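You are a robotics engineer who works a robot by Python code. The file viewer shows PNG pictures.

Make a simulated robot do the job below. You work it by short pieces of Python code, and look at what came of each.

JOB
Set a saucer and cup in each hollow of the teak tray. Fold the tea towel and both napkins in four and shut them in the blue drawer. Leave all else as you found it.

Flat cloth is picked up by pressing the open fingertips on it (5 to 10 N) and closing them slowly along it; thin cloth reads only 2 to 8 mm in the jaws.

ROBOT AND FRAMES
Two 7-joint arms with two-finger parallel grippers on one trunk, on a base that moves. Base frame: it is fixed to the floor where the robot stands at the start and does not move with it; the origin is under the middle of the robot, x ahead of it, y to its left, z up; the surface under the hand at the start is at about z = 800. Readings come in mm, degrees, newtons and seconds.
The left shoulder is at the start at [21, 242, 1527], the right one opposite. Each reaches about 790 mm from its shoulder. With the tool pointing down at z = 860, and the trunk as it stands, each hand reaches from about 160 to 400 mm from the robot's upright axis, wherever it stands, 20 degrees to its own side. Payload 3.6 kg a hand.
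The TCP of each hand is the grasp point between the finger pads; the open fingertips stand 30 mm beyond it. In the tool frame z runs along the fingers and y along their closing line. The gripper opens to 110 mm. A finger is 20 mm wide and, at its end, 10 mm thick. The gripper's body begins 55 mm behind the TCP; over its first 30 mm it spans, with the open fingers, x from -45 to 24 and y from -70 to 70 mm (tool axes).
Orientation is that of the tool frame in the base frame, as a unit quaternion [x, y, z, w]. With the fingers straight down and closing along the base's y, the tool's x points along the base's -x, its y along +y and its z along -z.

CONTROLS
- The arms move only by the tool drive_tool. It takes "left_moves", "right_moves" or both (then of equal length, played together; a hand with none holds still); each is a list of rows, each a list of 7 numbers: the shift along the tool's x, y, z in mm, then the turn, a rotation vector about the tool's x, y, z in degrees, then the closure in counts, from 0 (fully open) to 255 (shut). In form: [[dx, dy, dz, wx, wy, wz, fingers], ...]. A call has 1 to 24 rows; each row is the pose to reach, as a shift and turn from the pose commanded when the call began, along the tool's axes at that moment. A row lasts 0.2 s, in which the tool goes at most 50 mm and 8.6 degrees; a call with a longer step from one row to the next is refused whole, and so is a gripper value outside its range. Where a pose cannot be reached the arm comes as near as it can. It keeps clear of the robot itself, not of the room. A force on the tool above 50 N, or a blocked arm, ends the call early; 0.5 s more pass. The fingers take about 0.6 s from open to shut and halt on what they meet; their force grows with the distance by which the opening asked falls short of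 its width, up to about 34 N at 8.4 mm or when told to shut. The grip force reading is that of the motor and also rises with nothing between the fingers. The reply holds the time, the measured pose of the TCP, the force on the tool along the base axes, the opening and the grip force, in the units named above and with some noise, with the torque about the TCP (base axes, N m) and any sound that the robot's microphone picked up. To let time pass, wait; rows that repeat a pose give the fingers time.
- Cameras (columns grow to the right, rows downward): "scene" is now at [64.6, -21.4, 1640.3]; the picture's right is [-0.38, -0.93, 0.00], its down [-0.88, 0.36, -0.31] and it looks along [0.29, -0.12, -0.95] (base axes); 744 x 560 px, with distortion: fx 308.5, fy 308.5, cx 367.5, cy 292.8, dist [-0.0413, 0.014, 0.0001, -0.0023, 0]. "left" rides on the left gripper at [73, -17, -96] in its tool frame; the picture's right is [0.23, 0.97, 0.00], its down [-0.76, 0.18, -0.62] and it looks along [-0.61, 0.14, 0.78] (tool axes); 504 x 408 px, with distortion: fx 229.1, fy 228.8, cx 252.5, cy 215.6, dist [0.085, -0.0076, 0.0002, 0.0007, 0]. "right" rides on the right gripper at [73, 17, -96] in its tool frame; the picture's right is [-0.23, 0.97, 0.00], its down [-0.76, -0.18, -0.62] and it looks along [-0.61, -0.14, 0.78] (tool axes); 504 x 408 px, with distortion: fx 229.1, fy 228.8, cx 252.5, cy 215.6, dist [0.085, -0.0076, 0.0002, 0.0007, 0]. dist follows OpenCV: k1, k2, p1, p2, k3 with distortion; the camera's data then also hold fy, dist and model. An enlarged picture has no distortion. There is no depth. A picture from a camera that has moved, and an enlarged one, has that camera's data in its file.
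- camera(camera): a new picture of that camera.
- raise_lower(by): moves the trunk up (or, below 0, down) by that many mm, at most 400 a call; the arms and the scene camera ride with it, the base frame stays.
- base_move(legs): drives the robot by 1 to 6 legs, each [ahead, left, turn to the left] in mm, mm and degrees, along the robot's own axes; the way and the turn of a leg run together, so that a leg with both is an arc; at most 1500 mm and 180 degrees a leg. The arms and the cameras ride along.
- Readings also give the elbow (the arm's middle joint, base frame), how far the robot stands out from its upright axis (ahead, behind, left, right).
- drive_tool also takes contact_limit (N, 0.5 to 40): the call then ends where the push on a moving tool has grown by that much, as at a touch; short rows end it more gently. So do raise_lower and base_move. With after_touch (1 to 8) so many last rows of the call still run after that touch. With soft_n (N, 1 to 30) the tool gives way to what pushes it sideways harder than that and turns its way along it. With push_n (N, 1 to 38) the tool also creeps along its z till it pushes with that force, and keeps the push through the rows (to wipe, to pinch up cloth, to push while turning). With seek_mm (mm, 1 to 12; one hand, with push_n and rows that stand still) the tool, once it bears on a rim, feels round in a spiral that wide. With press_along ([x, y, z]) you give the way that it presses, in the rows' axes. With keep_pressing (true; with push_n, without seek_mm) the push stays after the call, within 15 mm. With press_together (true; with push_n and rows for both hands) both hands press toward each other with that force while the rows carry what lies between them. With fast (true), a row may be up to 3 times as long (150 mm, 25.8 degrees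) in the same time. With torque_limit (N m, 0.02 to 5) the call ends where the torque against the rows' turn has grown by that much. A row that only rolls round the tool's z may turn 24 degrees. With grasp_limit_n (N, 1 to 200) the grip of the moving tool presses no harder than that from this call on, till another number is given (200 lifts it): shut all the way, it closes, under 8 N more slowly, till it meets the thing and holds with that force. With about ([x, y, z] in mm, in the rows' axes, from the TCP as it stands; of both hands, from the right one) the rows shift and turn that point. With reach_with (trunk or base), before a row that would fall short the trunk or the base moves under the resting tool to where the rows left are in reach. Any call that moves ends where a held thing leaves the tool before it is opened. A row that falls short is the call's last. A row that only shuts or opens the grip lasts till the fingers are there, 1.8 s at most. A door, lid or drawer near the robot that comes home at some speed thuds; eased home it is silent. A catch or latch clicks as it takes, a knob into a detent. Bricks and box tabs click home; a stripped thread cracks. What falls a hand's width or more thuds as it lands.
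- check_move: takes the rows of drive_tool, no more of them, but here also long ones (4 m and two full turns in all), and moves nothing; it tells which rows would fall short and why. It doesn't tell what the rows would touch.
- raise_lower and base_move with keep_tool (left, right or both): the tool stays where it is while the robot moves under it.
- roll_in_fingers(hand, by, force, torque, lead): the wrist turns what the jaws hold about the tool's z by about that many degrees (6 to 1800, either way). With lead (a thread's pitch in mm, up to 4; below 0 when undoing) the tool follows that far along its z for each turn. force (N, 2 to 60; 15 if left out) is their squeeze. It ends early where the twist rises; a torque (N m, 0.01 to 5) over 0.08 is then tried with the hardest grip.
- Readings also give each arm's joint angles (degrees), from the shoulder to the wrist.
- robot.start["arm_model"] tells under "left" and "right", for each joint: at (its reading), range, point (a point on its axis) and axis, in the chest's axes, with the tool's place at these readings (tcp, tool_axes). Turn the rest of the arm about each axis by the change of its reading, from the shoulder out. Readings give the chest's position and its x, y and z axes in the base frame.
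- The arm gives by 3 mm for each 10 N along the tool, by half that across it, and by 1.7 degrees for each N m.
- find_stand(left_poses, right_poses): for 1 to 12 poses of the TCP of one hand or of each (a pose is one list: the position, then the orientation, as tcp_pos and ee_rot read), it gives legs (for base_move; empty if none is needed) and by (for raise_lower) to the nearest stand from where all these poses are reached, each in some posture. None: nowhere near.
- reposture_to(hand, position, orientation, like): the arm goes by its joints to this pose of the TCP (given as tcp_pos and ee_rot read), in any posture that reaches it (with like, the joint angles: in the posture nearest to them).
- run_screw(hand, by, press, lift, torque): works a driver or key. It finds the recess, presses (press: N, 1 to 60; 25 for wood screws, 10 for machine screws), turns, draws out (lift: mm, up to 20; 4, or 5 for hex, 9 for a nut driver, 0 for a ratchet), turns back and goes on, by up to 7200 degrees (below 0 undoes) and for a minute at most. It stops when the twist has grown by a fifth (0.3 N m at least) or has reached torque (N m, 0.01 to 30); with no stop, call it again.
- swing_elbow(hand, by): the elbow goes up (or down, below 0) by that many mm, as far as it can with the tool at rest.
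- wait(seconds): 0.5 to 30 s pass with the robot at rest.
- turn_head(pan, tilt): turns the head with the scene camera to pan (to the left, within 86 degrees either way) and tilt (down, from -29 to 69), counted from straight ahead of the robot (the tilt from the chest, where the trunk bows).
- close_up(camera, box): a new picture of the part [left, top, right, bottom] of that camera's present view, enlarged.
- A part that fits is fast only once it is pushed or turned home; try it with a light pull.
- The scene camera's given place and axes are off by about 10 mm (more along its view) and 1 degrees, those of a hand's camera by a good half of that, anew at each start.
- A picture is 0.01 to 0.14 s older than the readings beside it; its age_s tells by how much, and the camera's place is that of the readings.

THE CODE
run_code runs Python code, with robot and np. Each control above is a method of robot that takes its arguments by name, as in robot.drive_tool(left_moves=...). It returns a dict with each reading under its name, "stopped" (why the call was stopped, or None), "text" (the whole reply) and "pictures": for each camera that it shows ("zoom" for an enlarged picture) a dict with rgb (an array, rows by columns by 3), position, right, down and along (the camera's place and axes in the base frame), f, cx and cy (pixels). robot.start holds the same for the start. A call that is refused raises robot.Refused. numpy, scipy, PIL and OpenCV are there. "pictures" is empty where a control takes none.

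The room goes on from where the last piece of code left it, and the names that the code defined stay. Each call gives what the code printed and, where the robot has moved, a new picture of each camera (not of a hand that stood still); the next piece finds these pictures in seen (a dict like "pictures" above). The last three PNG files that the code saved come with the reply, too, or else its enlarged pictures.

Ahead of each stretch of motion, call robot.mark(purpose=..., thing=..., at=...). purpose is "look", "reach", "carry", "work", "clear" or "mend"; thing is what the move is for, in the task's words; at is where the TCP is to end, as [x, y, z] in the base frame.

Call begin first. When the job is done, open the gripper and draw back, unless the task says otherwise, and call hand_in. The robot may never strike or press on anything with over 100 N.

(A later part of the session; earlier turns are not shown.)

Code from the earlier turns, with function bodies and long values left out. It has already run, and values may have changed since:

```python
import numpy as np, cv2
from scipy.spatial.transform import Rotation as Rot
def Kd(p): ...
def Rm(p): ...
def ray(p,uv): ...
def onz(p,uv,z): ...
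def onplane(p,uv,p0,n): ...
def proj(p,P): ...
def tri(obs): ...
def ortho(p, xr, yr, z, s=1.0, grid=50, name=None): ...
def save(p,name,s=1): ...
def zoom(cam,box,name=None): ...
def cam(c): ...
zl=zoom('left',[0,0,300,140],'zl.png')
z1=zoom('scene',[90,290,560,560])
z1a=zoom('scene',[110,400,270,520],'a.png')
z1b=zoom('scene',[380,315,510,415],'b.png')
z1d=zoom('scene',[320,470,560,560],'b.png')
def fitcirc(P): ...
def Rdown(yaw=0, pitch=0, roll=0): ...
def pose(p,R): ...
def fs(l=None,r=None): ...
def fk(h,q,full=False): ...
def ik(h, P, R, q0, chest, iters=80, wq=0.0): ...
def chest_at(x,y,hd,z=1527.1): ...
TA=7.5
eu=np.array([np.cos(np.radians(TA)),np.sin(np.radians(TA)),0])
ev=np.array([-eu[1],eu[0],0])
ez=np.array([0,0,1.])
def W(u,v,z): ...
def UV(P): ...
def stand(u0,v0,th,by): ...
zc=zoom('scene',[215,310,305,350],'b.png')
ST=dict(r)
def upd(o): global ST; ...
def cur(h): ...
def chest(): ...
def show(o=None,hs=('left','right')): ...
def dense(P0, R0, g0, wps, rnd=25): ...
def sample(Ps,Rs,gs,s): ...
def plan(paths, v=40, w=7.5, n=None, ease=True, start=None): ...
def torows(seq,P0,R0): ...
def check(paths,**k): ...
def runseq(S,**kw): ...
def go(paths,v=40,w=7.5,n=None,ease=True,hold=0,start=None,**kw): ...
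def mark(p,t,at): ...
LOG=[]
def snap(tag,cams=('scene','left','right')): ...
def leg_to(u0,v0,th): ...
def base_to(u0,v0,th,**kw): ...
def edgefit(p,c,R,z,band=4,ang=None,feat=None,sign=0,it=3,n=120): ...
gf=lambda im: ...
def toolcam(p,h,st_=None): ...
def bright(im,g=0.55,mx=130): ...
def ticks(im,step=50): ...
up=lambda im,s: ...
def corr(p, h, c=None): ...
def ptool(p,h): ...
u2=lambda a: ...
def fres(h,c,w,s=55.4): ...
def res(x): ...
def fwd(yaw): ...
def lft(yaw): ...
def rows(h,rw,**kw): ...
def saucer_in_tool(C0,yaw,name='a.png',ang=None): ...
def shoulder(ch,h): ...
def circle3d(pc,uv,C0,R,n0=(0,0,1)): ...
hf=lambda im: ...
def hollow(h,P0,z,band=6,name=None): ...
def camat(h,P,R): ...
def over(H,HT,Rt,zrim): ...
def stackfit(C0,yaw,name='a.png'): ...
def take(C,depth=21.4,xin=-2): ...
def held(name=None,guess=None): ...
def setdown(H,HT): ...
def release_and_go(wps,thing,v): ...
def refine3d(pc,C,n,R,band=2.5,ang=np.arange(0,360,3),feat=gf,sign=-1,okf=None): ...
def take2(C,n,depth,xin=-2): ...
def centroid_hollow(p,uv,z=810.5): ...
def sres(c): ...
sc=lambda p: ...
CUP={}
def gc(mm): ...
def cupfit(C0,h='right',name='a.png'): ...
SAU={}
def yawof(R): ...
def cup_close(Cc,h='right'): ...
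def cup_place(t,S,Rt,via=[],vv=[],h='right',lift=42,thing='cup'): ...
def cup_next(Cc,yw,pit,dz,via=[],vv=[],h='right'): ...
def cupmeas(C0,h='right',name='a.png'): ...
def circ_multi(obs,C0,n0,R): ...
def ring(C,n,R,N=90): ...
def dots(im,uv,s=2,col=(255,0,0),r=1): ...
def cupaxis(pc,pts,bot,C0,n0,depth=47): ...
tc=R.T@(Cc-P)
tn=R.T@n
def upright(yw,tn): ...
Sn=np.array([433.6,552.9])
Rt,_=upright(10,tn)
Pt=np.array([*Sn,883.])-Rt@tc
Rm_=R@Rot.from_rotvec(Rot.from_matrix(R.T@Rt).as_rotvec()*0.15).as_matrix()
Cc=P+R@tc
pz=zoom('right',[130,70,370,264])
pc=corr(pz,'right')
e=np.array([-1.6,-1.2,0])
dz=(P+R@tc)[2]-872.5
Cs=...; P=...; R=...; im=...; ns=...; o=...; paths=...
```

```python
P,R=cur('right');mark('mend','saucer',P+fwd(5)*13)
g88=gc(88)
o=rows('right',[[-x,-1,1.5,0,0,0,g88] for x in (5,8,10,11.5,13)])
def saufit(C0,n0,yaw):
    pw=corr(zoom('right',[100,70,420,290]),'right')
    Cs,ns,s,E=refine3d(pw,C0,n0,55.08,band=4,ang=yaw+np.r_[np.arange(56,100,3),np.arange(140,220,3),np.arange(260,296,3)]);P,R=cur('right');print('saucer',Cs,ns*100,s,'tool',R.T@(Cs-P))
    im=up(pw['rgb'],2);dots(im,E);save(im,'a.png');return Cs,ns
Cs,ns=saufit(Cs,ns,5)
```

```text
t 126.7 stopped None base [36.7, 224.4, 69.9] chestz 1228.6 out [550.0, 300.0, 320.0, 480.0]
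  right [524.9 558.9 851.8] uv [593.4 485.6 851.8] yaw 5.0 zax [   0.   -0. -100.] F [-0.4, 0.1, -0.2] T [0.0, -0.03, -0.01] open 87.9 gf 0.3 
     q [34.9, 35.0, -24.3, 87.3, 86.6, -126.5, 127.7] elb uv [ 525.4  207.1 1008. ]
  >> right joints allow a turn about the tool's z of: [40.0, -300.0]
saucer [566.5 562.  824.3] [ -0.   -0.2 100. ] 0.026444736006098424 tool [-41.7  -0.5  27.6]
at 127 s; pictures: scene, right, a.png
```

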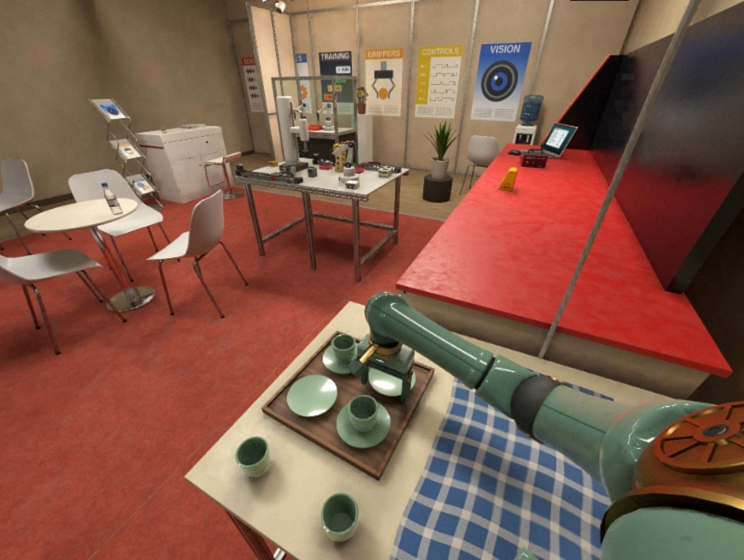

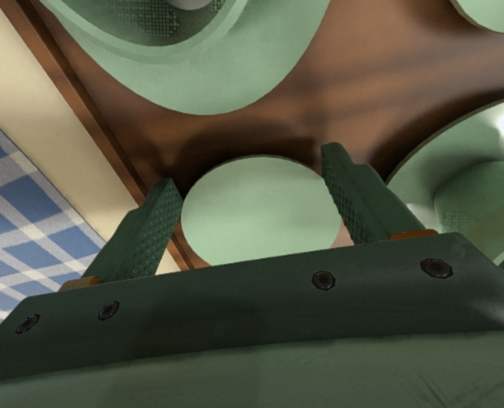

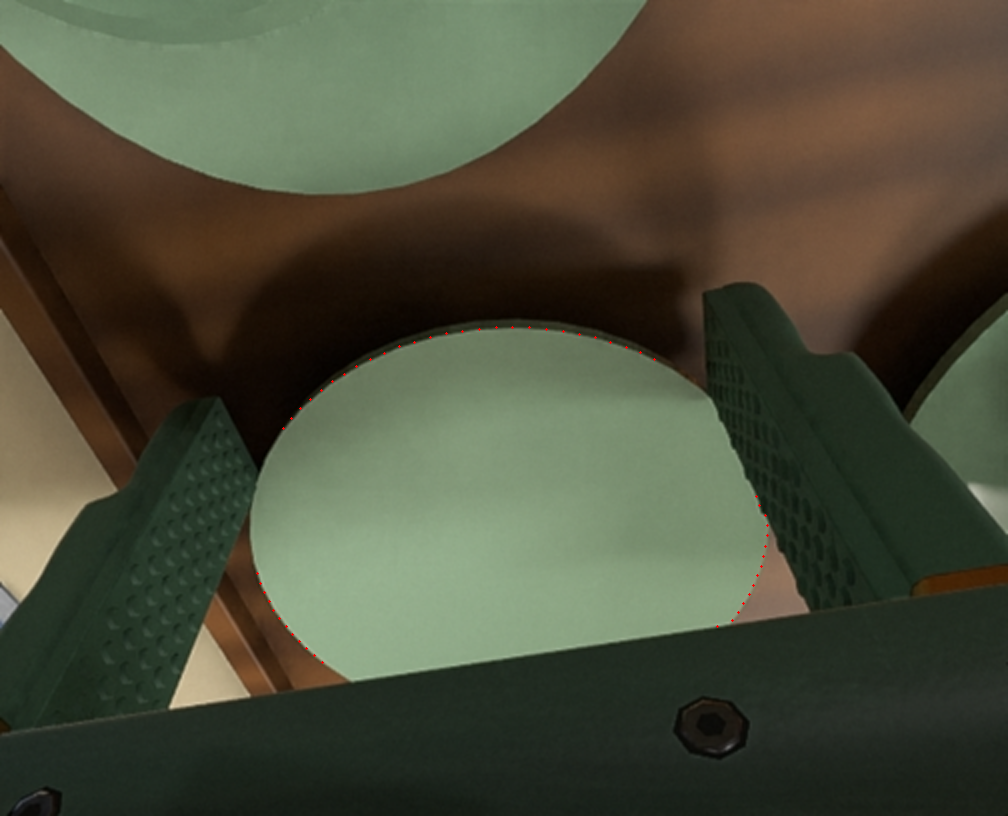

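```python
SAU['fr']=Cs.copy()
P,R=cur('right');Rg=Rdown(75,0);Pg=CUP['nr']+ez*0
paths={'right':[(P-fwd(5)*5+ez*8,R),(P-fwd(5)*8+ez*62,R),(np.array([380,500,918]),Rdown(50)),(Pg+ez*52,Rg),(Pg,Rg)]};v=[8,30,42,40,20]
t=check(paths,v=v)
q=np.array(ST['right_joint angles']);S=plan(paths)['right'];mx=0
for p_,r_,g_ in S: q,e,pts_=ik('right',p_,r_,q,chest(),30);mx=max(mx,e)
print('    ',q,mx,UV(pts_[3]))
```

```text
16 rows: every row is in reach
     [  21.7   21.9  -43.9  121.6   93.5 -153.1  113.8] 0.24358401470364227 [439.2 196.2 945.4]
at 127 s; pictures: scene
```

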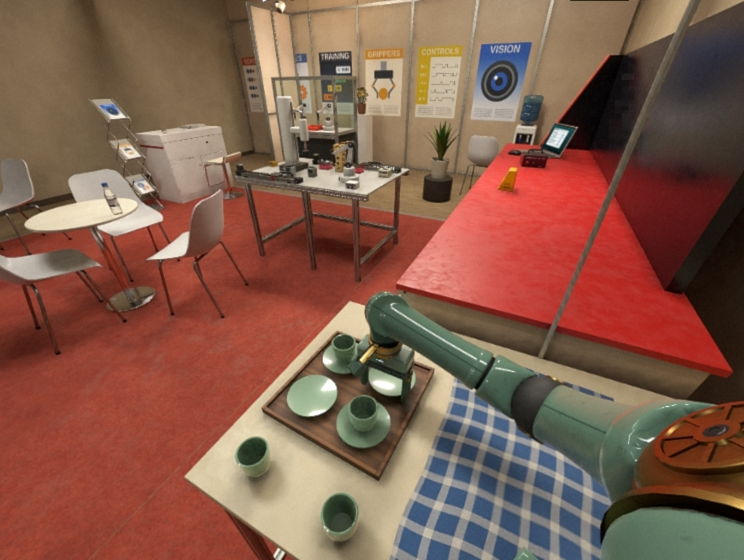

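```python
mark('reach','cup',Pg)
o=go(paths,v=v)
def cupmeas(C0,h='right',name='a.png'):
    p0=corr(cam(h),h);uv=proj(p0,C0)
    pc=corr(zoom(h,[max(0,uv[0]-105),max(0,uv[1]-85),uv[0]+105,uv[1]+85]),h)
    im=up(pc['rgb'],2);dots(im,proj(pc,ring(C0,ez,29.4)));save(ticks(im,100),name);return pc
pc=cupmeas(CUP['nr']+[0,0,1])
```

```text
t 130.3 stopped None base [36.7, 224.4, 69.9] chestz 1228.9 out [380.0, 300.0, 320.0, 460.0]
  right [268.2 483.9 852.6] uv [329.1 444.8 852.6] yaw 75.0 zax [  -0.   -0. -100.] F [0.0, 0.1, -0.2] T [-0.01, 0.01, 0.0] open 87.9 gf 0.0 
     q [35.3, 31.5, -60.0, 121.6, 91.1, -132.8, 112.5] elb uv [500.7 218.5 988.8]
  >> right joints allow a turn about the tool's z of: [60.0, -280.0]
at 130 s; pictures: scene, right, a.png
```

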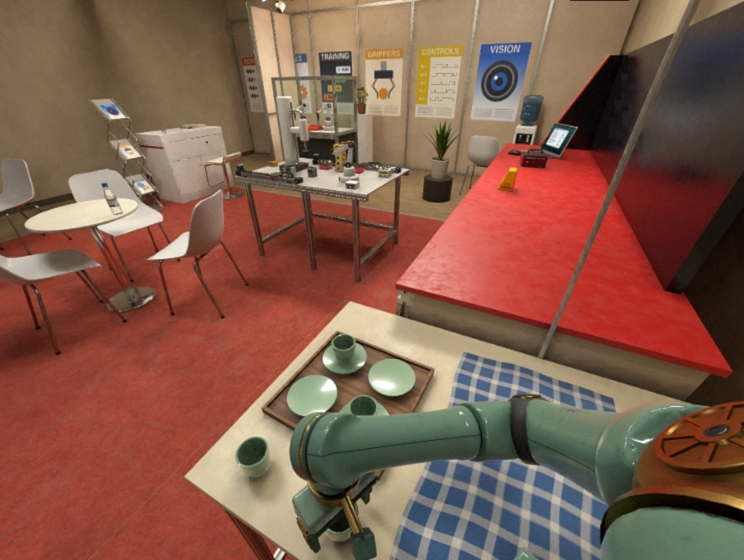

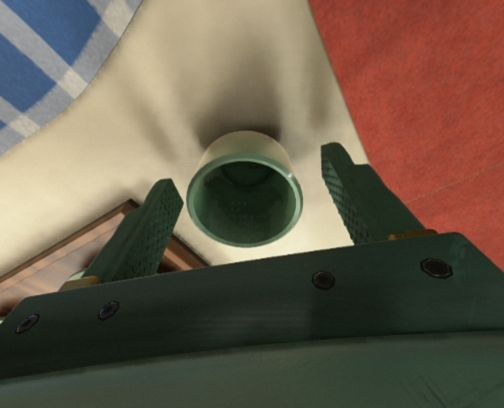

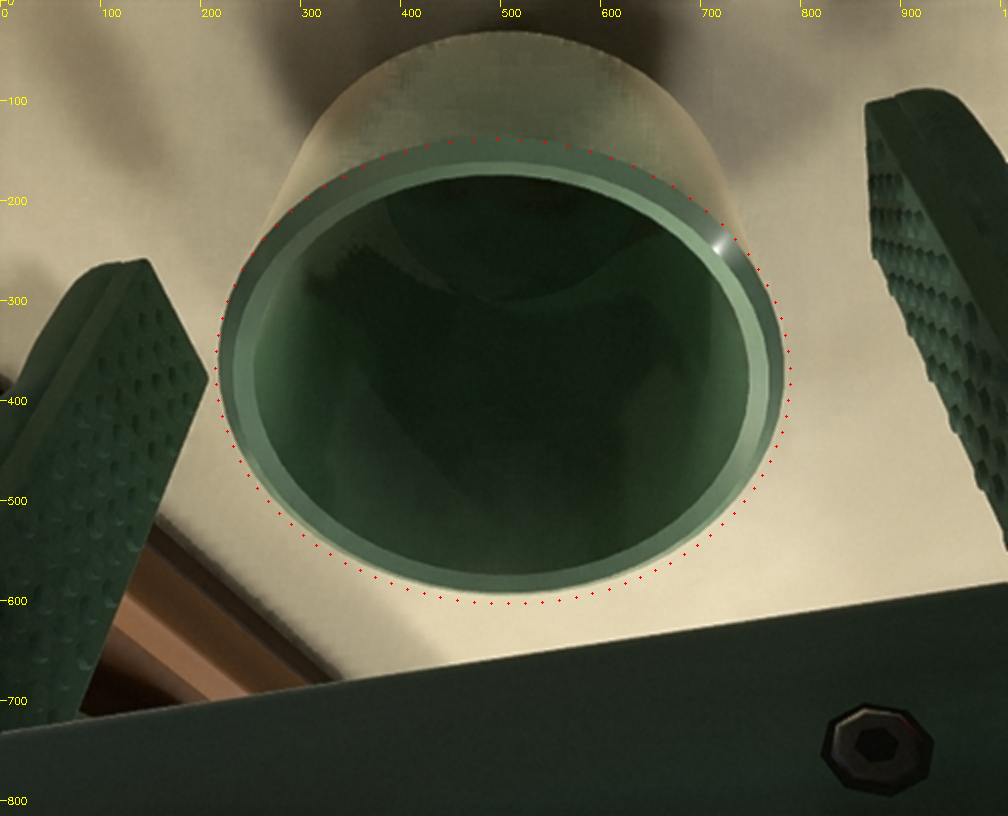

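```python
def cup_close(Cc,h='right'):
    P,R=cur(h);t=R.T@(Cc-P);dy=t[1]+0.5
    o=rows(h,[[0,dy,0,0,0,0,gc(70)],[0,dy,0,0,0,0,255]],grasp_limit_n=32)
    t[1]=-0.5;return t
def cup_hover(t,S,Rt,via=[],vv=[],h='right',lift=48):
    P,R=cur(h);C=P+R@t
    Pt=np.array([S[0],S[1],C[2]+18+8])-Rt@t
    top=Pt+ez*(lift-26)
    d=((via[0][0] if via else Pt)-P)*[1,1,0];d/=np.linalg.norm(d)
    d2=(Pt-(via[-1][0] if via else P))*[1,1,0];d2/=np.linalg.norm(d2)
    paths={h:[(P+ez*(lift-14)+d*3,R),(P+ez*lift+d*22,R)]+via+[(top-d2*14,Rt),(Pt,Rt)]};v=[14,22]+vv+[32,14]
    tx=check(paths,v=v)
    if 'every row' not in tx: return
    mark('carry','cup',Pt-ez*8)
    o=go(paths,v=v);P,R=cur(h);cupmeas(P+R@t);return C[2]
def cup_down(t,S,z0,h='right'):
    P,R=cur(h);C2=P+R@t;e=np.array([S[0]-C2[0],S[1]-C2[1],0]);dz=C2[2]-(z0+17.8);print('err',e,dz)
    o=rows(h,[list(R.T@(e-ez*z))+[0,0,0,255] for z in (dz-4,dz-2,dz-0.5,dz+1,dz+2.5,dz+4)],contact_limit=2.5)
    P,R=cur(h);C3=P+R@t;print('rise over table',C3[2]-z0,'at',C3);return C3[2]-z0
tc=cup_close(CUP['nr']+[0,0,0.3])
if 50<ST['right_opening']<60:
    z0=cup_hover(tc,SAU['fr'],Rdown(45),via=[(np.array([420,445,901.]),Rdown(60)),(np.array([510,470,901.]),Rdown(50))],vv=[32,32])
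```

```text
t 131.2 stopped None base [36.7, 224.3, 69.9] chestz 1228.9 out [390.0, 300.0, 320.0, 450.0]
  right [267.1 485.  853.2] uv [328.1 446.  853.2] yaw 75.1 zax [   0.   -0. -100.] F [-0.3, -0.6, 1.1] T [-0.04, -0.02, -0.01] open 56.7 gf 33.9 
     q [35.7, 31.3, -60.3, 121.4, 91.5, -133.1, 112.9] elb uv [501.2 220.6 990.1]
  >> right joints allow a turn about the tool's z of: [60.0, -280.0]
17 rows: every row is in reach
t 135.0 stopped None base [36.7, 224.4, 69.9] chestz 1229.1 out [560.0, 300.0, 320.0, 520.0]
  right [565.6 561.4 878.5] uv [634.  482.8 878.5] yaw 44.9 zax [  -0.    1. -100.] F [-0.2, -0.1, -0.6] T [0.01, -0.03, 0.01] open 56.7 gf 34.3 
     q [43.5, 44.1, -34.3, 83.0, 93.6, -118.5, 83.2] elb uv [ 564.   201.  1054.1]
  >> right joints allow a turn about the tool's z of: [90.0, -250.0]
at 135 s; pictures: scene, right, a.png
```

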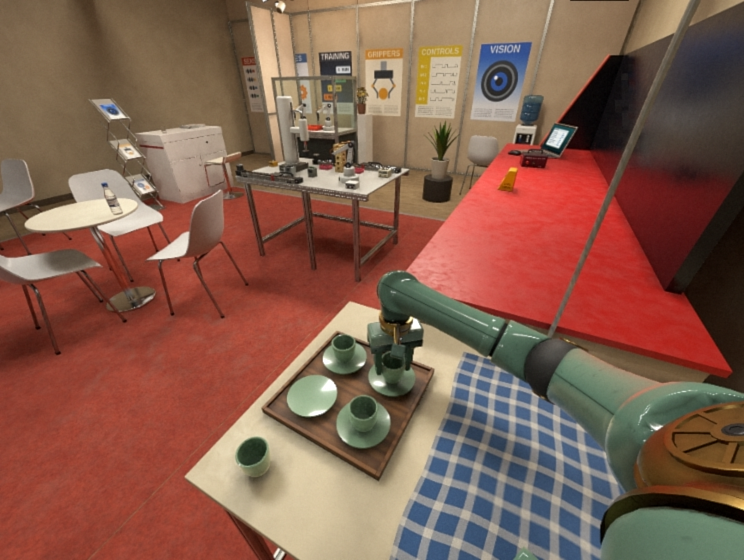

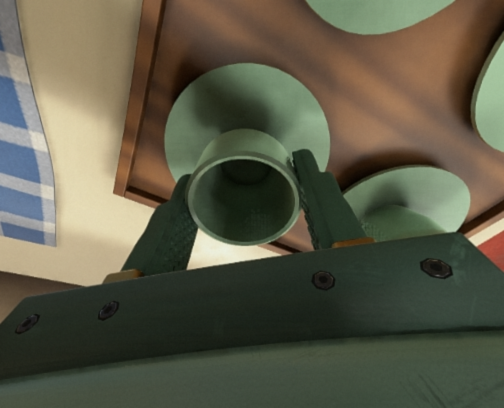

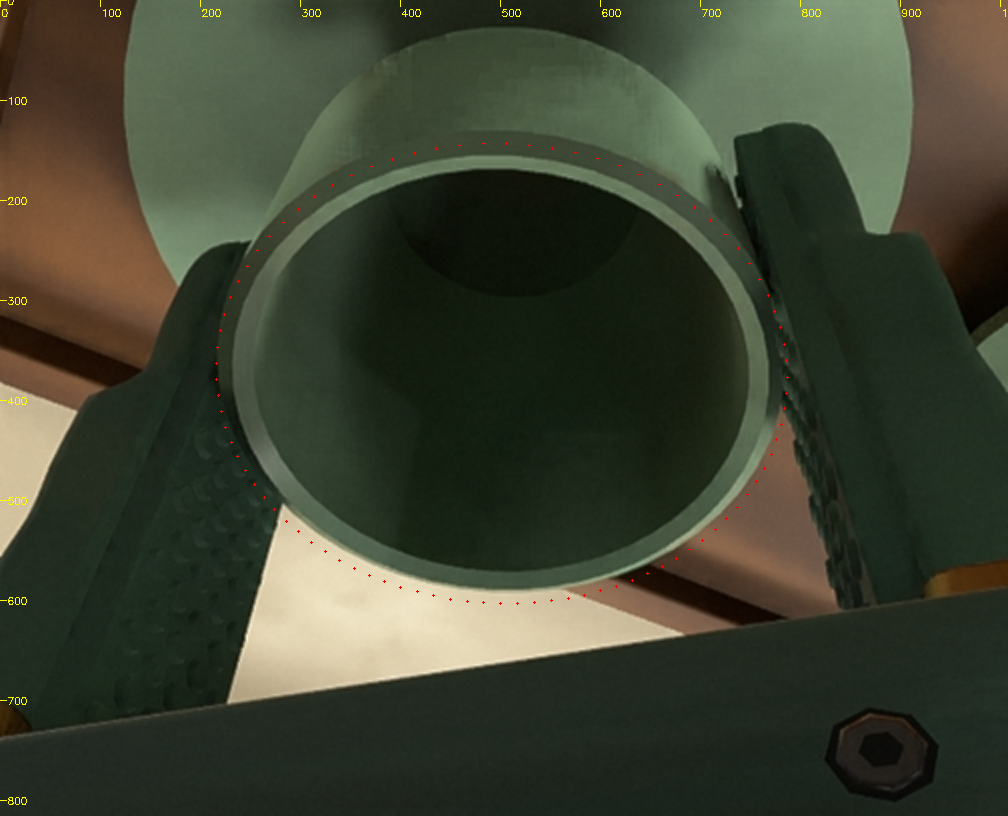

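```python
rise=cup_down(tc,SAU['fr'],z0)
if 15<rise<20.5:
    P,R=cur('right');Rg=Rdown(75);Pg=CUP['nl'].copy();g88=gc(88)
    paths={'right':[(P+ez*40,R,g88),(P+ez*55+[-25,10,0],R,g88),(Pg+ez*66+[45,-15,0],Rg,g88),(Pg+ez*45,Rg),(Pg,Rg)]};v=[22,28,44,30,20]
    t=check(paths,v=v)
    if 'every row' in t:
        mark('clear','cup',P+ez*50);rows('right',[[0,0,0,0,0,0,g88]])
        mark('reach','cup',Pg);o=go(paths,v=v);pc=cupmeas(CUP['nl'])
```

```text
err [0.2 0.5 0. ] 7.501505162046897
t 136.5 stopped stopped in row 5 (right hand): the force on the tool changed by as much as was asked; the commanded pose now lies on the row's line, as far along as the tool got base [36.7, 224.4, 69.9] chestz 1229.1 out [560.0, 300.0, 320.0, 520.0]
  right [566.5 562.1 872. ] uv [635.  483.3 872. ] yaw 45.0 zax [  -0.    1. -100.] F [-0.1, -0.4, -0.9] T [0.05, -0.01, -0.01] open 56.7 gf 34.1 
     q [43.1, 43.5, -34.3, 82.0, 92.3, -117.4, 82.0] elb uv [ 562.2  202.3 1051.3]
  >> right joints allow a turn about the tool's z of: [90.0, -250.0] | stopped in row 5 (right hand): the force on the tool changed by as much as was asked; the commanded pose now lies on the row's line, as far along as the tool got
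rise over table 18.80150968797068 at [567.3 562.2 872.5]
15 rows: every row is in reach
t 137.1 stopped None base [36.7, 224.4, 69.9] chestz 1229.2 out [560.0, 300.0, 320.0, 520.0]
  right [566.  561.7 871.5] uv [634.5 483.  871.5] yaw 45.0 zax [  -0.    1. -100.] F [-0.4, 0.0, -0.1] T [-0.01, -0.05, 0.0] open 87.6 gf 0.0 
     q [43.1, 43.5, -34.3, 82.1, 92.3, -117.3, 82.0] elb uv [ 561.1  201.5 1050.9]
  >> right joints allow a turn about the tool's z of: [90.0, -250.0]
t 140.2 stopped None base [36.7, 224.4, 69.9] chestz 1228.6 out [560.0, 300.0, 320.0, 330.0]
  right [257.2 675.9 853.5] uv [343.2 636.5 853.5] yaw 74.9 zax [   0.    0. -100.] F [0.0, -0.2, -0.2] T [0.02, 0.0, 0.0] open 87.6 gf 0.1 
     q [53.4, 6.7, -55.6, 73.6, 82.6, -121.4, 85.8] elb uv [ 431.   360.8 1024.9]
  >> right joints allow a turn about the tool's z of: [100.0, -250.0]
at 140 s; pictures: scene, right, a.png
```

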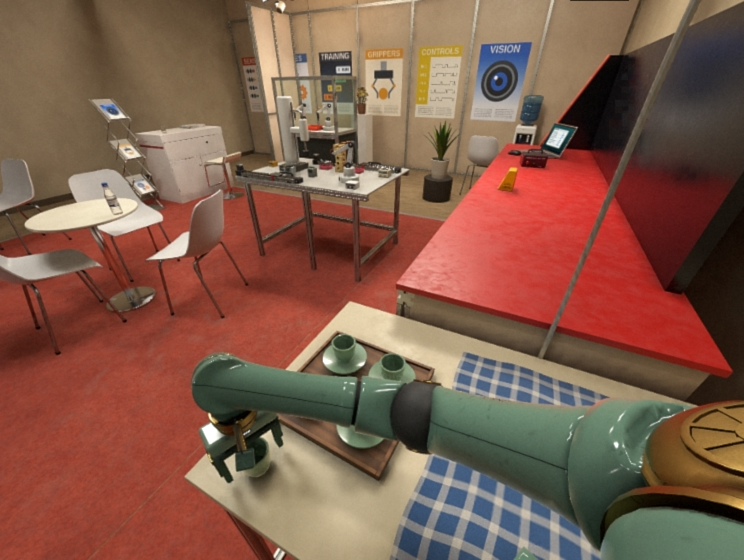

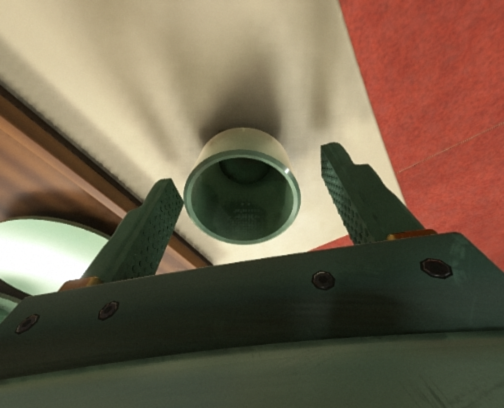

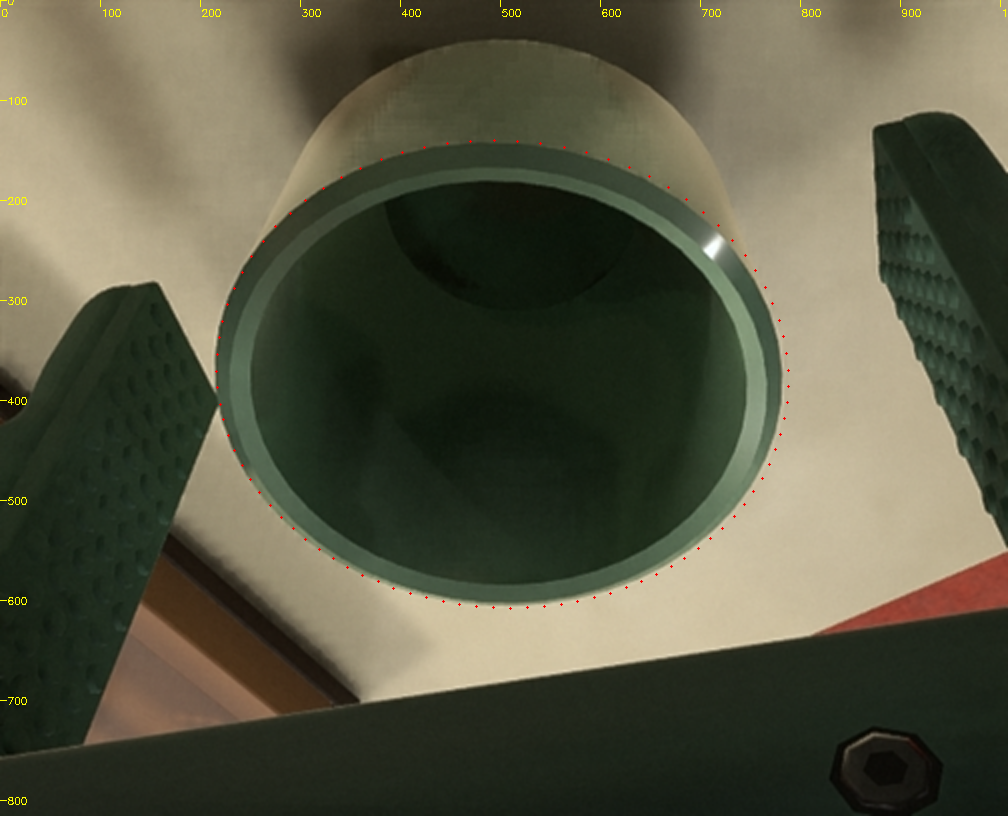

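```python
tc=cup_close(CUP['nl'])
SAU['nl']=np.array([425.4,684.6,824.3])
if 50<ST['right_opening']<60:
    z0=cup_hover(tc,SAU['nl'],Rdown(60))
```

```text
t 141.7 stopped None base [36.7, 224.3, 69.9] chestz 1228.6 out [560.0, 300.0, 320.0, 330.0]
  right [256.9 675.9 853.3] uv [342.9 636.6 853.3] yaw 74.9 zax [   0.   -0. -100.] F [0.2, -0.4, -0.1] T [0.02, 0.03, 0.01] open 56.9 gf 33.7 
     q [53.4, 6.6, -55.6, 73.4, 82.6, -121.5, 85.8] elb uv [ 429.8  361.  1025. ]
  >> right joints allow a turn about the tool's z of: [100.0, -250.0]
11 rows: every row is in reach
t 144.3 stopped None base [36.7, 224.4, 69.9] chestz 1228.6 out [630.0, 300.0, 320.0, 400.0]
  right [426.5 685.7 878.7] uv [512.4 624.2 878.7] yaw 59.8 zax [  -0.    0. -100.] F [-0.6, -0.3, -0.6] T [0.04, -0.08, 0.0] open 56.9 gf 33.6 
     q [57.6, 19.2, -45.3, 66.1, 85.7, -120.0, 79.5] elb uv [ 495.9  334.9 1053.2]
  >> right joints allow a turn about the tool's z of: [90.0, -250.0]
at 144 s; pictures: scene, right, a.png
```

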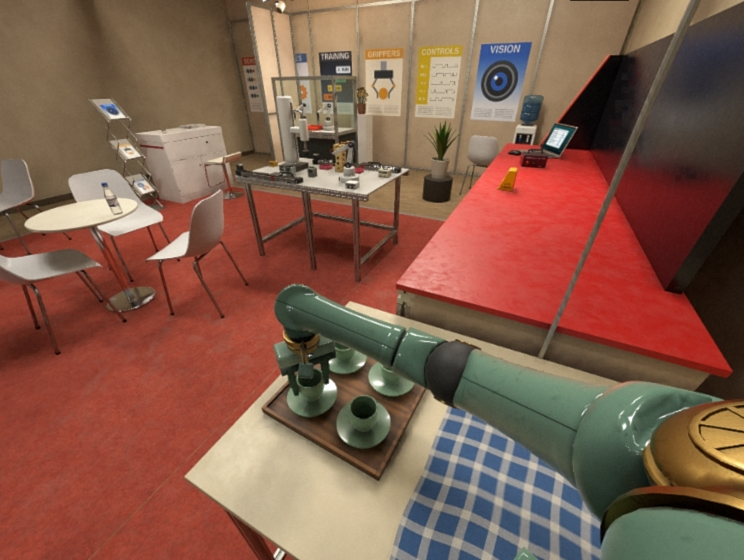

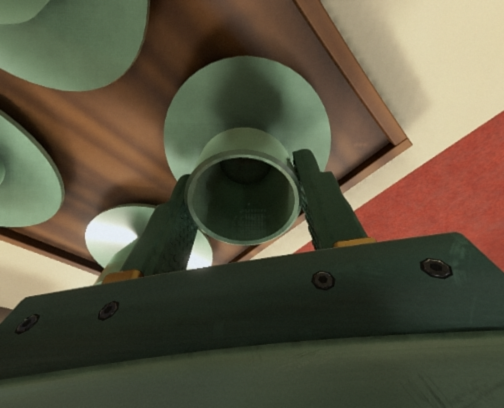

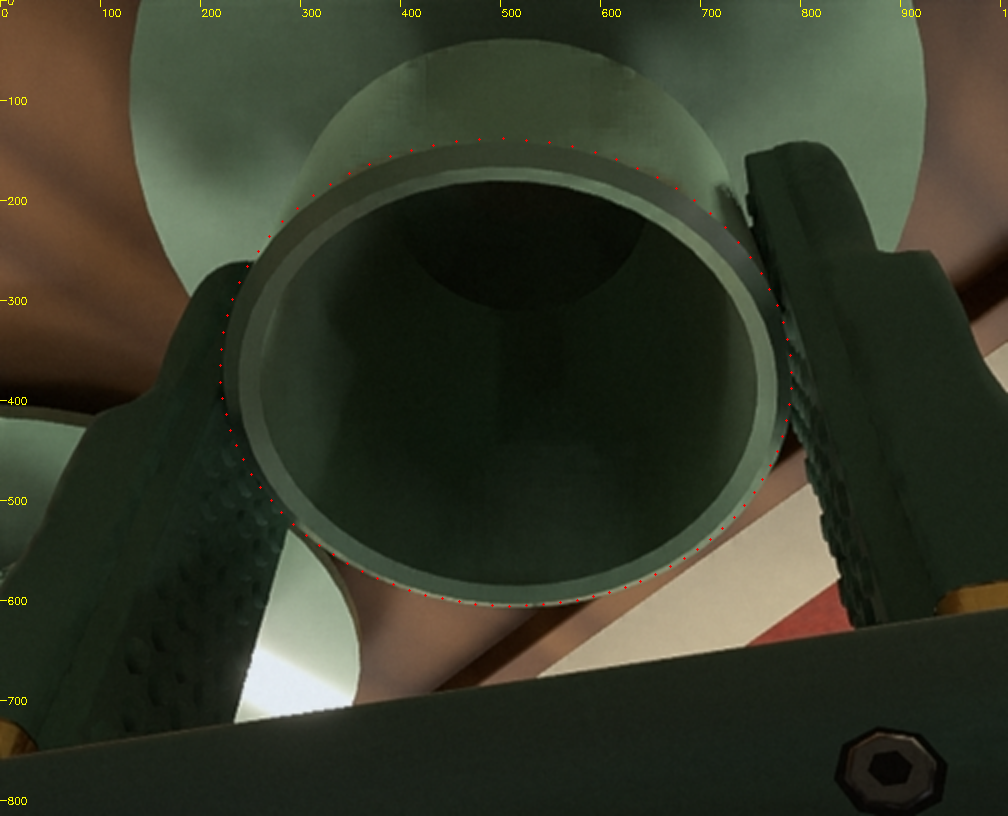

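```python
rise=cup_down(tc,SAU['nl'],z0)
def rel(a,l,z):
    x,y,hd=ST['robot x, y, heading'];return np.array([x,y,0])+fwd(hd)*a+lft(hd)*l+ez*z
if 15<rise<20.5:
    P,R=cur('right');PL,RL=cur('left');hd=ST['robot x, y, heading'][2]
    mark('clear','cup',rel(450,-170,960));rows('right',[[0,0,0,0,0,0,g88]])
    paths={'right':[(P+ez*42,R,g88),(P+ez*62-fwd(hd)*25,R,g88),(rel(450,-170,960),Rdown(hd,15),gc(60))],
           'left':[(PL+ez*45,RL,0),(PL+ez*80+fwd(hd)*10,RL,0),(rel(340,150,950),Rdown(hd-55,8),gc(60))]};v=[25,35,42]
    t=check(paths,v=v)
    if 'every row' in t: o=go(paths,v=v)
zs=zoom('scene',[245,305,455,485],'b.png')
pl=cam('left');save(pl,'a.png',2)
```

```text
err [-0.9  0.2  0. ] 7.595754395015888
t 145.9 stopped stopped in row 5 (right hand): the force on the tool changed by as much as was asked; the commanded pose now lies on the row's line, as far along as the tool got base [36.7, 224.4, 69.9] chestz 1228.5 out [630.0, 300.0, 320.0, 400.0]
  right [425.7 686.2 871.6] uv [511.6 624.8 871.6] yaw 59.8 zax [   0.    0. -100.] F [-0.4, -0.3, -0.7] T [0.04, -0.05, -0.01] open 56.9 gf 33.6 
     q [57.2, 18.8, -45.4, 65.1, 84.4, -118.5, 78.3] elb uv [ 494.1  335.3 1051. ]
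  >> right joints allow a turn about the tool's z of: [90.0, -250.0] | stopped in row 5 (right hand): the force on the tool changed by as much as was asked; the commanded pose now lies on the row's line, as far along as the tool got
rise over table 18.29423032081479 at [425.5 684.9 870.9]
t 146.4 stopped None base [36.7, 224.4, 69.9] chestz 1228.6 out [630.0, 300.0, 320.0, 400.0]
  right [424.9 685.9 870.8] uv [510.8 624.6 870.8] yaw 59.8 zax [   0.    0. -100.] F [-0.2, -0.4, -0.2] T [0.06, -0.02, 0.0] open 87.9 gf 0.1 
     q [57.1, 18.7, -45.5, 65.2, 84.3, -118.5, 78.4] elb uv [ 494.1  335.3 1051. ]
  >> right joints allow a turn about the tool's z of: [90.0, -250.0]
8 rows: every row is in reach
t 149.6 stopped None base [36.7, 224.3, 69.9] chestz 1228.7 out [480.0, 300.0, 500.0, 470.0]
  right [351.6 587.6 960.8] uv [425.3 536.7 960.8] yaw 70.2 zax [  9.  24. -97.] F [0.0, -0.2, 0.0] T [0.03, 0.02, -0.01] open 59.8 gf 0.1 
     q [50.2, 34.4, -50.1, 117.9, 95.4, -133.8, 107.9] elb uv [ 540.3  257.6 1045.1]
  left [ 12.5 594.5 950.3] uv [ 90.  587.8 950.3] yaw 14.7 zax [ 14.   4. -99.] F [0.3, -0.4, 0.2] T [0.05, 0.04, 0.01] open 59.8 gf 0.1 
     q [41.6, 39.4, -49.6, 134.6, 108.4, -137.4, 69.4] elb uv [-203.   610.6 1029. ]
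  >> left joints allow a turn about the tool's z of: [250.0, -110.0] | right joints allow a turn about the tool's z of: [60.0, -280.0]
at 150 s; pictures: scene, right, left, b.png, a.png
```

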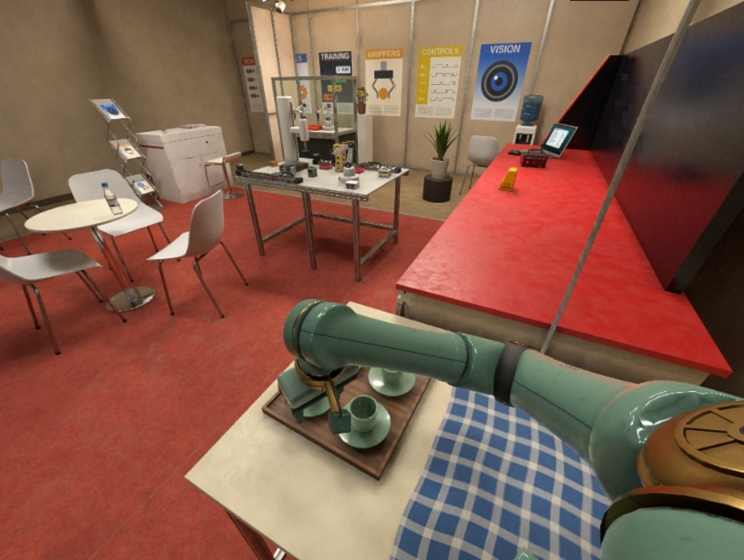

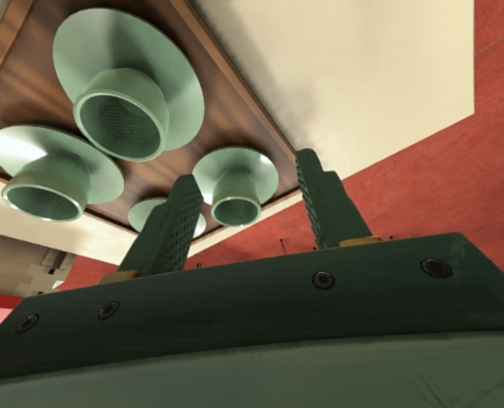

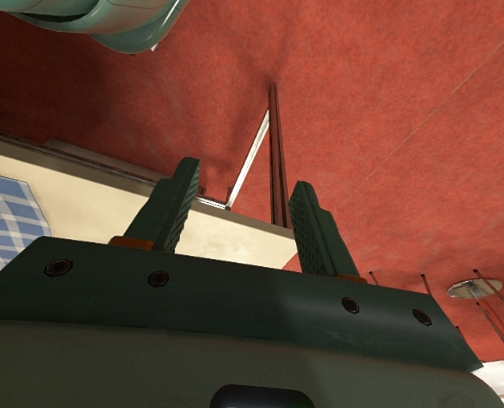

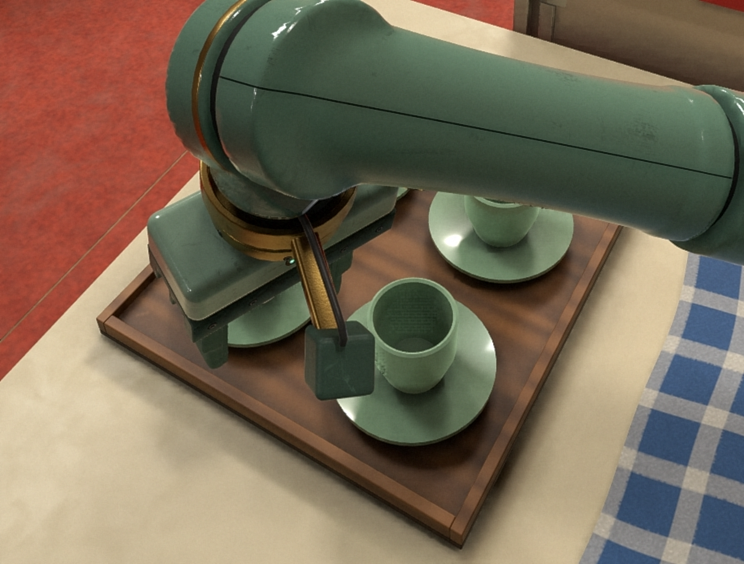

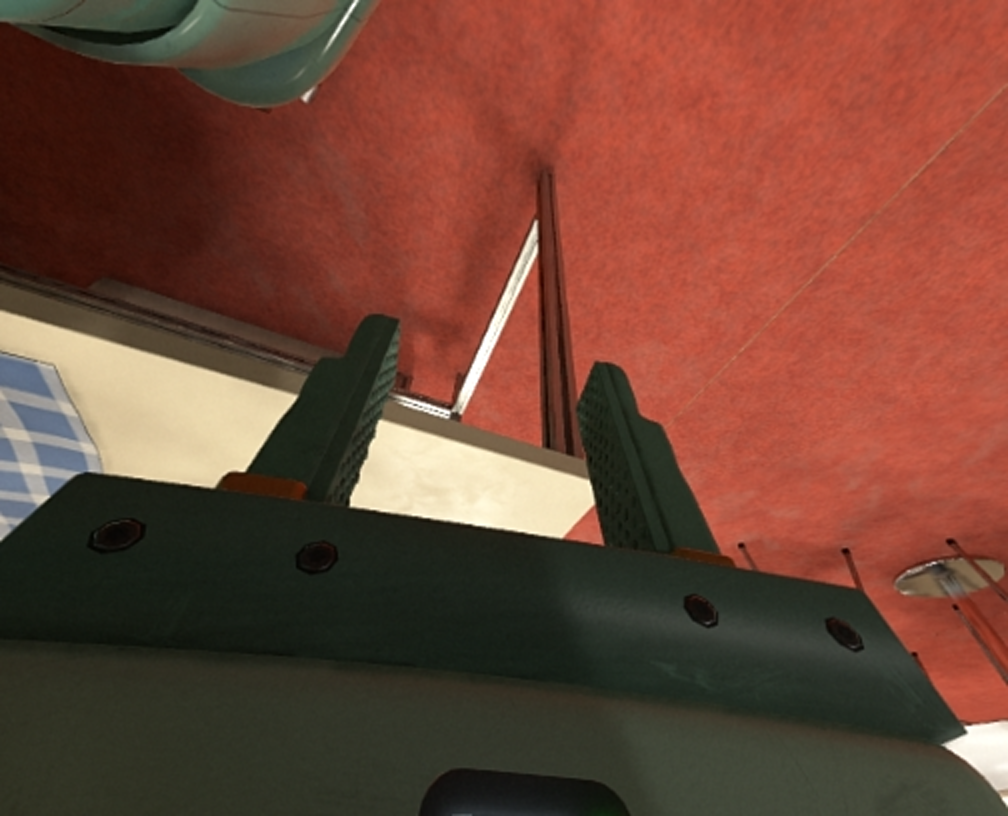

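```python
ZT=801.5
for nm,p,uv in [('towel NR',z1d,(187,334)),('towel NL',z1a,(623,441)),('towel FL',zc,(716,342)),('towel FR',z1b,(85,172)),('red NL',z1d,(244,368)),('red NR',z1d,(659,455)),('red FL',z1d,(278,3)),('red FR',z1d,(591,52)),('or C1',z1b,(282,450)),('or C2',z1b,(637,338)),
   ('edge a',z1a,(0,418)),('edge b',z1a,(744,536)),('edge c',z1d,(70,376)),('edge d',z1d,(744,478)),('far R',z1b,(724,160)),('tray NR',z1a,(606,195))]:
    print(nm,UV(onz(sc(p),uv,ZT)))
print('handle',[UV(tri([(sc(z1d),a),(zl,b)])[0]) for a,b in [((262,431),(288,111)),((437,459),(77,84)),((265,490),(277,45)),((436,519),(64,14)),((91,410),(478,129))]])
ortho(sc(z1),(150,900),(-420,850),ZT,s=1.0,name='o1.png')
mark('look','tea towel',cur('right')[0])
o=upd(robot.turn_head(pan=84,tilt=45))
B1=cam('scene')
```

```text
towel NR [290.4   7.4 801.5]
towel NL [293.6 352.8 801.5]
towel FL [812.4 347.6 801.5]
towel FR [809.4   2.5 801.5]
red NL [273.8 -38.  801.5]
red NR [ 256.3 -339.4  801.5]
red FL [575.5 -62.2 801.5]
red FR [ 558.1 -362.9  801.5]
or C1 [ 623.3 -117.7  801.5]
or C2 [ 719.9 -330.3  801.5]
edge a [265.4 703.3 801.5]
edge b [259.4 271.5 801.5]
edge c [253.9  94.5 801.5]
edge d [ 250.1 -395.9  801.5]
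far R [ 864.  -412.3  801.5]
tray NR [418.3 417.7 801.5]
handle [array([256.2, -60.1, 700.9]), array([ 254.2, -201.1,  699.9]), array([220.6, -64.6, 692.8]), array([ 218. , -197.6,  694.1]), array([275.2,  93.1, 556.6])]
at 152 s; pictures: scene, o1.png
```

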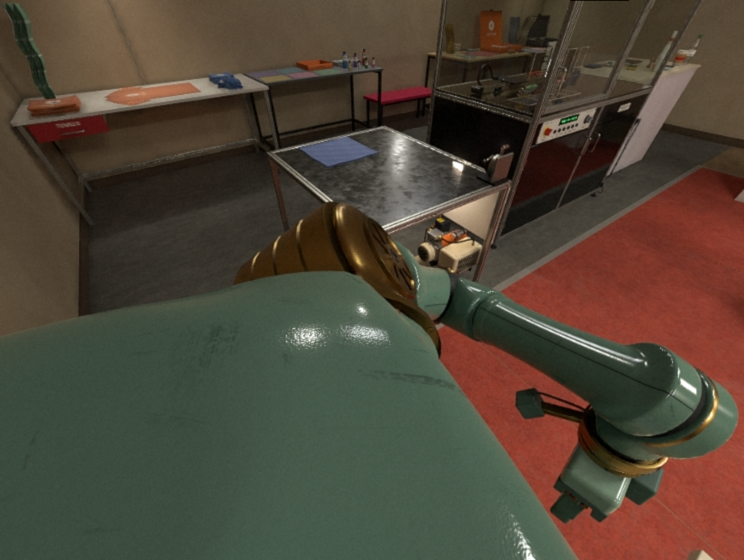

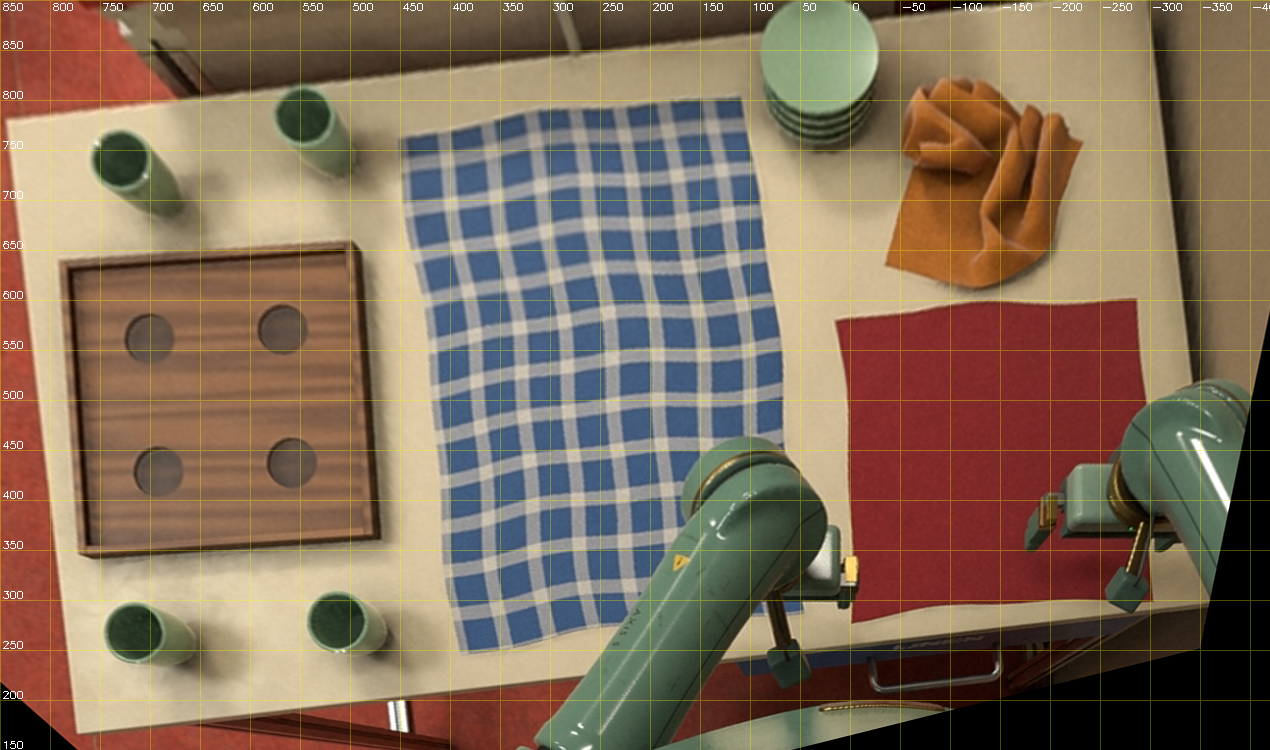

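```python
print('bench',UV(onz(sc(B1),[(267,153),(385,126),(512,182)],730)))
for d in LOG: 
    s=d['st'];x,y,hd=s['robot x, y, heading'];print(d['tag'],s['chest position'][2],np.dot(np.array(s['chest position'])-[x,y,0],fwd(hd)).round(1),np.degrees(np.arcsin(-s['chest axes'][0][2])).round(2),s['trunk travel left (down, up)'])
def stand(u0,v0,th,by):
    b=np.interp(-by,[0,300,640],[0.2,6.5,13]);p=W(u0,v0,0);hd=TA+th
    Rc=(Rot.from_euler('z',hd,degrees=True)*Rot.from_euler('y',b,degrees=True)).as_matrix()
    return (p+fwd(hd)*365*np.sin(np.radians(b))+ez*(1527+by),Rc)
def ikbest(h,P,R,ch,q0=None):
    out=[]
    for q in ([ST[h+'_joint angles']] if q0 is None else [q0]):
        q,e,pts=ik(h,P,R,q,ch,200);out.append((e,q,pts))
    e,q,pts=min(out,key=lambda a:a[0]);return q,round(e,1),UV(pts[3])
for by in (-220,-300):
  for nm,u0,u,z,ro in [('pinch',-215,322,831,0),('lift',-215,135,1030,0),('mid',20,370,1030,0),('lay',20,535,845,0),('lay',50,535,845,0)]:
    ch=stand(u0,180,0,by)
    print(by,nm,ikbest('left',W(u,330,z),Rdown(TA-90),ch),ikbest('right',W(u,30,z),Rdown(TA+90),ch))
```

```text
bench [[-1773.2   872.6   730. ]
 [-1765.1  1707.8   730. ]
 [ -736.   1686.9   730. ]]
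start 1527.1 0.6 0.22 [-640.0, 123.0]
lifted 1527.1 0.6 0.21 [-640.0, 123.0]
turned 1527.1 0.9 0.25 [-640.0, 123.0]
high 1482.5 1.8 0.45 [-596.0, 167.0]
above 1227.8 39.7 6.51 [-341.0, 422.0]
standB 1227.3 41.6 6.53 [-341.0, 423.0]
overtray 1227.6 42.1 6.53 [-341.0, 423.0]
-220 pinch (array([ 47.1,   6.2, -41.4,  48.4,  60.4, -97.6, -35.1]), np.float64(0.2), array([  61.4,  436.1, 1089.2])) (array([ 50.7,   9.5, -53.3,  48.5,  69.2, -93.5, -32.4]), np.float64(0.1), array([  71. ,  -90. , 1101.1]))
-220 lift (array([  48.2,   35.2,  -55.3,  126. ,  120.9, -148.2,   43.4]), np.float64(0.0), array([  32. ,  582.1, 1121.8])) (array([  48.8,   35.6,  -56.1,  126. ,  120.2, -146.8,   42.7]), np.float64(0.0), array([  33.2, -223.4, 1124.4]))
-220 mid (array([  48.2,   35.2,  -55.3,  126. ,  120.9, -148.2,   43.4]), np.float64(0.0), array([ 267. ,  582.1, 1121.8])) (array([  48.8,   35.6,  -56.1,  126. ,  120.2, -146.8,   42.7]), np.float64(0.0), array([ 268.2, -223.4, 1124.4]))
-220 lay (array([  42.2,    9.6,  -40.3,   61.6,   63.3, -106.2,  -27.5]), np.float64(0.3), array([ 276.6,  455.3, 1072.3])) (array([  47. ,   14.1,  -52.8,   61.5,   71.5, -100.6,  -24.4]), np.float64(0.0), array([ 290.6, -115. , 1089.3]))
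-220 lay (array([  37.1,   12.7,  -40.6,   71.8,   65.1, -110.6,  -21.9]), np.float64(0.0), array([ 283.8,  472. , 1056.7])) (array([  42.9,   18. ,  -53.4,   71.8,   72.5, -104. ,  -18.3]), np.float64(0.0), array([ 301.5, -135.6, 1077.1]))
-300 pinch (array([  46.5,   10. ,  -36.2,   69.6,   71.8, -122.3,  -18.4]), np.float64(0.0), array([  63.5,  458.9, 1002.8])) (array([  51.5,   15.3,  -48.2,   69.6,   79.2, -115.5,  -15.8]), np.float64(0.0), array([  76.4, -123.1, 1021.9]))
-300 lift (array([  67.7,   37.8,  -59.5,  130.8,  140.7, -149. ,   55.8]), np.float64(0.0), array([  82.3,  593.3, 1111.8])) (array([  66.9,   37.5,  -58.7,  130.8,  141.8, -150.7,   57.1]), np.float64(0.0), array([  81.9, -231.7, 1108.6]))
-300 mid (array([  67.7,   37.8,  -59.5,  130.8,  140.7, -149. ,   55.8]), np.float64(0.0), array([ 317.3,  593.3, 1111.8])) (array([  66.9,   37.5,  -58.7,  130.8,  141.8, -150.7,   57.1]), np.float64(0.0), array([ 316.9, -231.7, 1108.6]))
-300 lay (array([  43.5,   12.1,  -35.9,   78.8,   77.1, -129.9,  -10.7]), np.float64(0.0), array([285.6, 470.8, 993. ])) (array([  49.1,   18.2,  -47.8,   78.8,   83.4, -121.7,   -8.6]), np.float64(0.0), array([ 300.6, -138.4, 1015.2]))
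-300 lay (array([  39.5,   15. ,  -37. ,   87.6,   81. , -133.9,   -4.1]), np.float64(0.1), array([297.1, 485.9, 981.4])) (array([  45.6,   21.4,  -48.5,   87.6,   85.7, -124.6,   -2.5]), np.float64(0.0), array([ 314.3, -154.8, 1005.7]))
at 152 s; pictures: none, as the robot has not moved
```

```python
mark('reach','tea towel',W(320,330,880))
o=base_to(-215,180,0)
o=upd(robot.turn_head(pan=0,tilt=38))
def sview(name='a.png',ur=(150,880),vr=(-420,560),s=1.0,z=None,box=None):
    z=ZT if z is None else z
    p0=sc(cam('scene'));c=proj(p0,[W(u,v,z) for u in ur for v in vr]);c=np.nan_to_num(c,nan=372)
    b=[max(0,c[:,0].min()-5),max(0,c[:,1].min()-5),min(744,c[:,0].max()+5),min(560,c[:,1].max()+5)] if box is None else box
    p=sc(zoom('scene',b));orthouv(p,ur,vr,z,s,name);return p
def touv(p):
    q=dict(p);M=np.array([eu,ev,ez])
    for k in ('position','right','down','along'): q[k]=M@np.array(p[k])
    return q
def orthouv(p,ur,vr,z,s,name,grid=50): return ortho(touv(p),ur,vr,z,s,grid,name)
p=sview()
zt2=zoom('scene',[130,230,290,350],'b.png')
f1=zoom('left',[130,140,240,240]);f2=zoom('left',[280,160,390,260])
save(np.hstack([ticks(up(bright(f1['rgb']),2),100),ticks(up(bright(f2['rgb']),2),100)]),'c.png');OPL=ST['left_opening']
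```

```text
t 155.2 stopped None base [-241.3, 149.4, 6.8] chestz 1228.6 out [480.0, 290.0, 500.0, 470.0]
  left [ 82.5 342.6 949.9] uv [126.5 328.9 949.9] yaw -48.0 zax [  9. -10. -99.] F [-0.1, -0.4, 0.3] T [0.06, -0.02, 0.01] open 59.8 gf 0.0 
     q [41.6, 39.4, -49.6, 134.6, 108.4, -137.4, 69.5] elb uv [  12.5  600.5 1029. ]
  right [231.4  37.9 960.5] uv [234.4   7.4 960.5] yaw 7.3 zax [ 25.   4. -97.] F [-0.3, 0.1, 0.1] T [-0.01, -0.03, -0.01] open 59.8 gf 0.0 
     q [50.3, 34.4, -50.2, 117.8, 95.5, -133.8, 108.0] elb uv [  38.2 -221.9 1045.1]
base uv [-219.7  179.6    0. ] th -0.7000000000000002
at 157 s; pictures: scene, right, left, a.png, b.png
```

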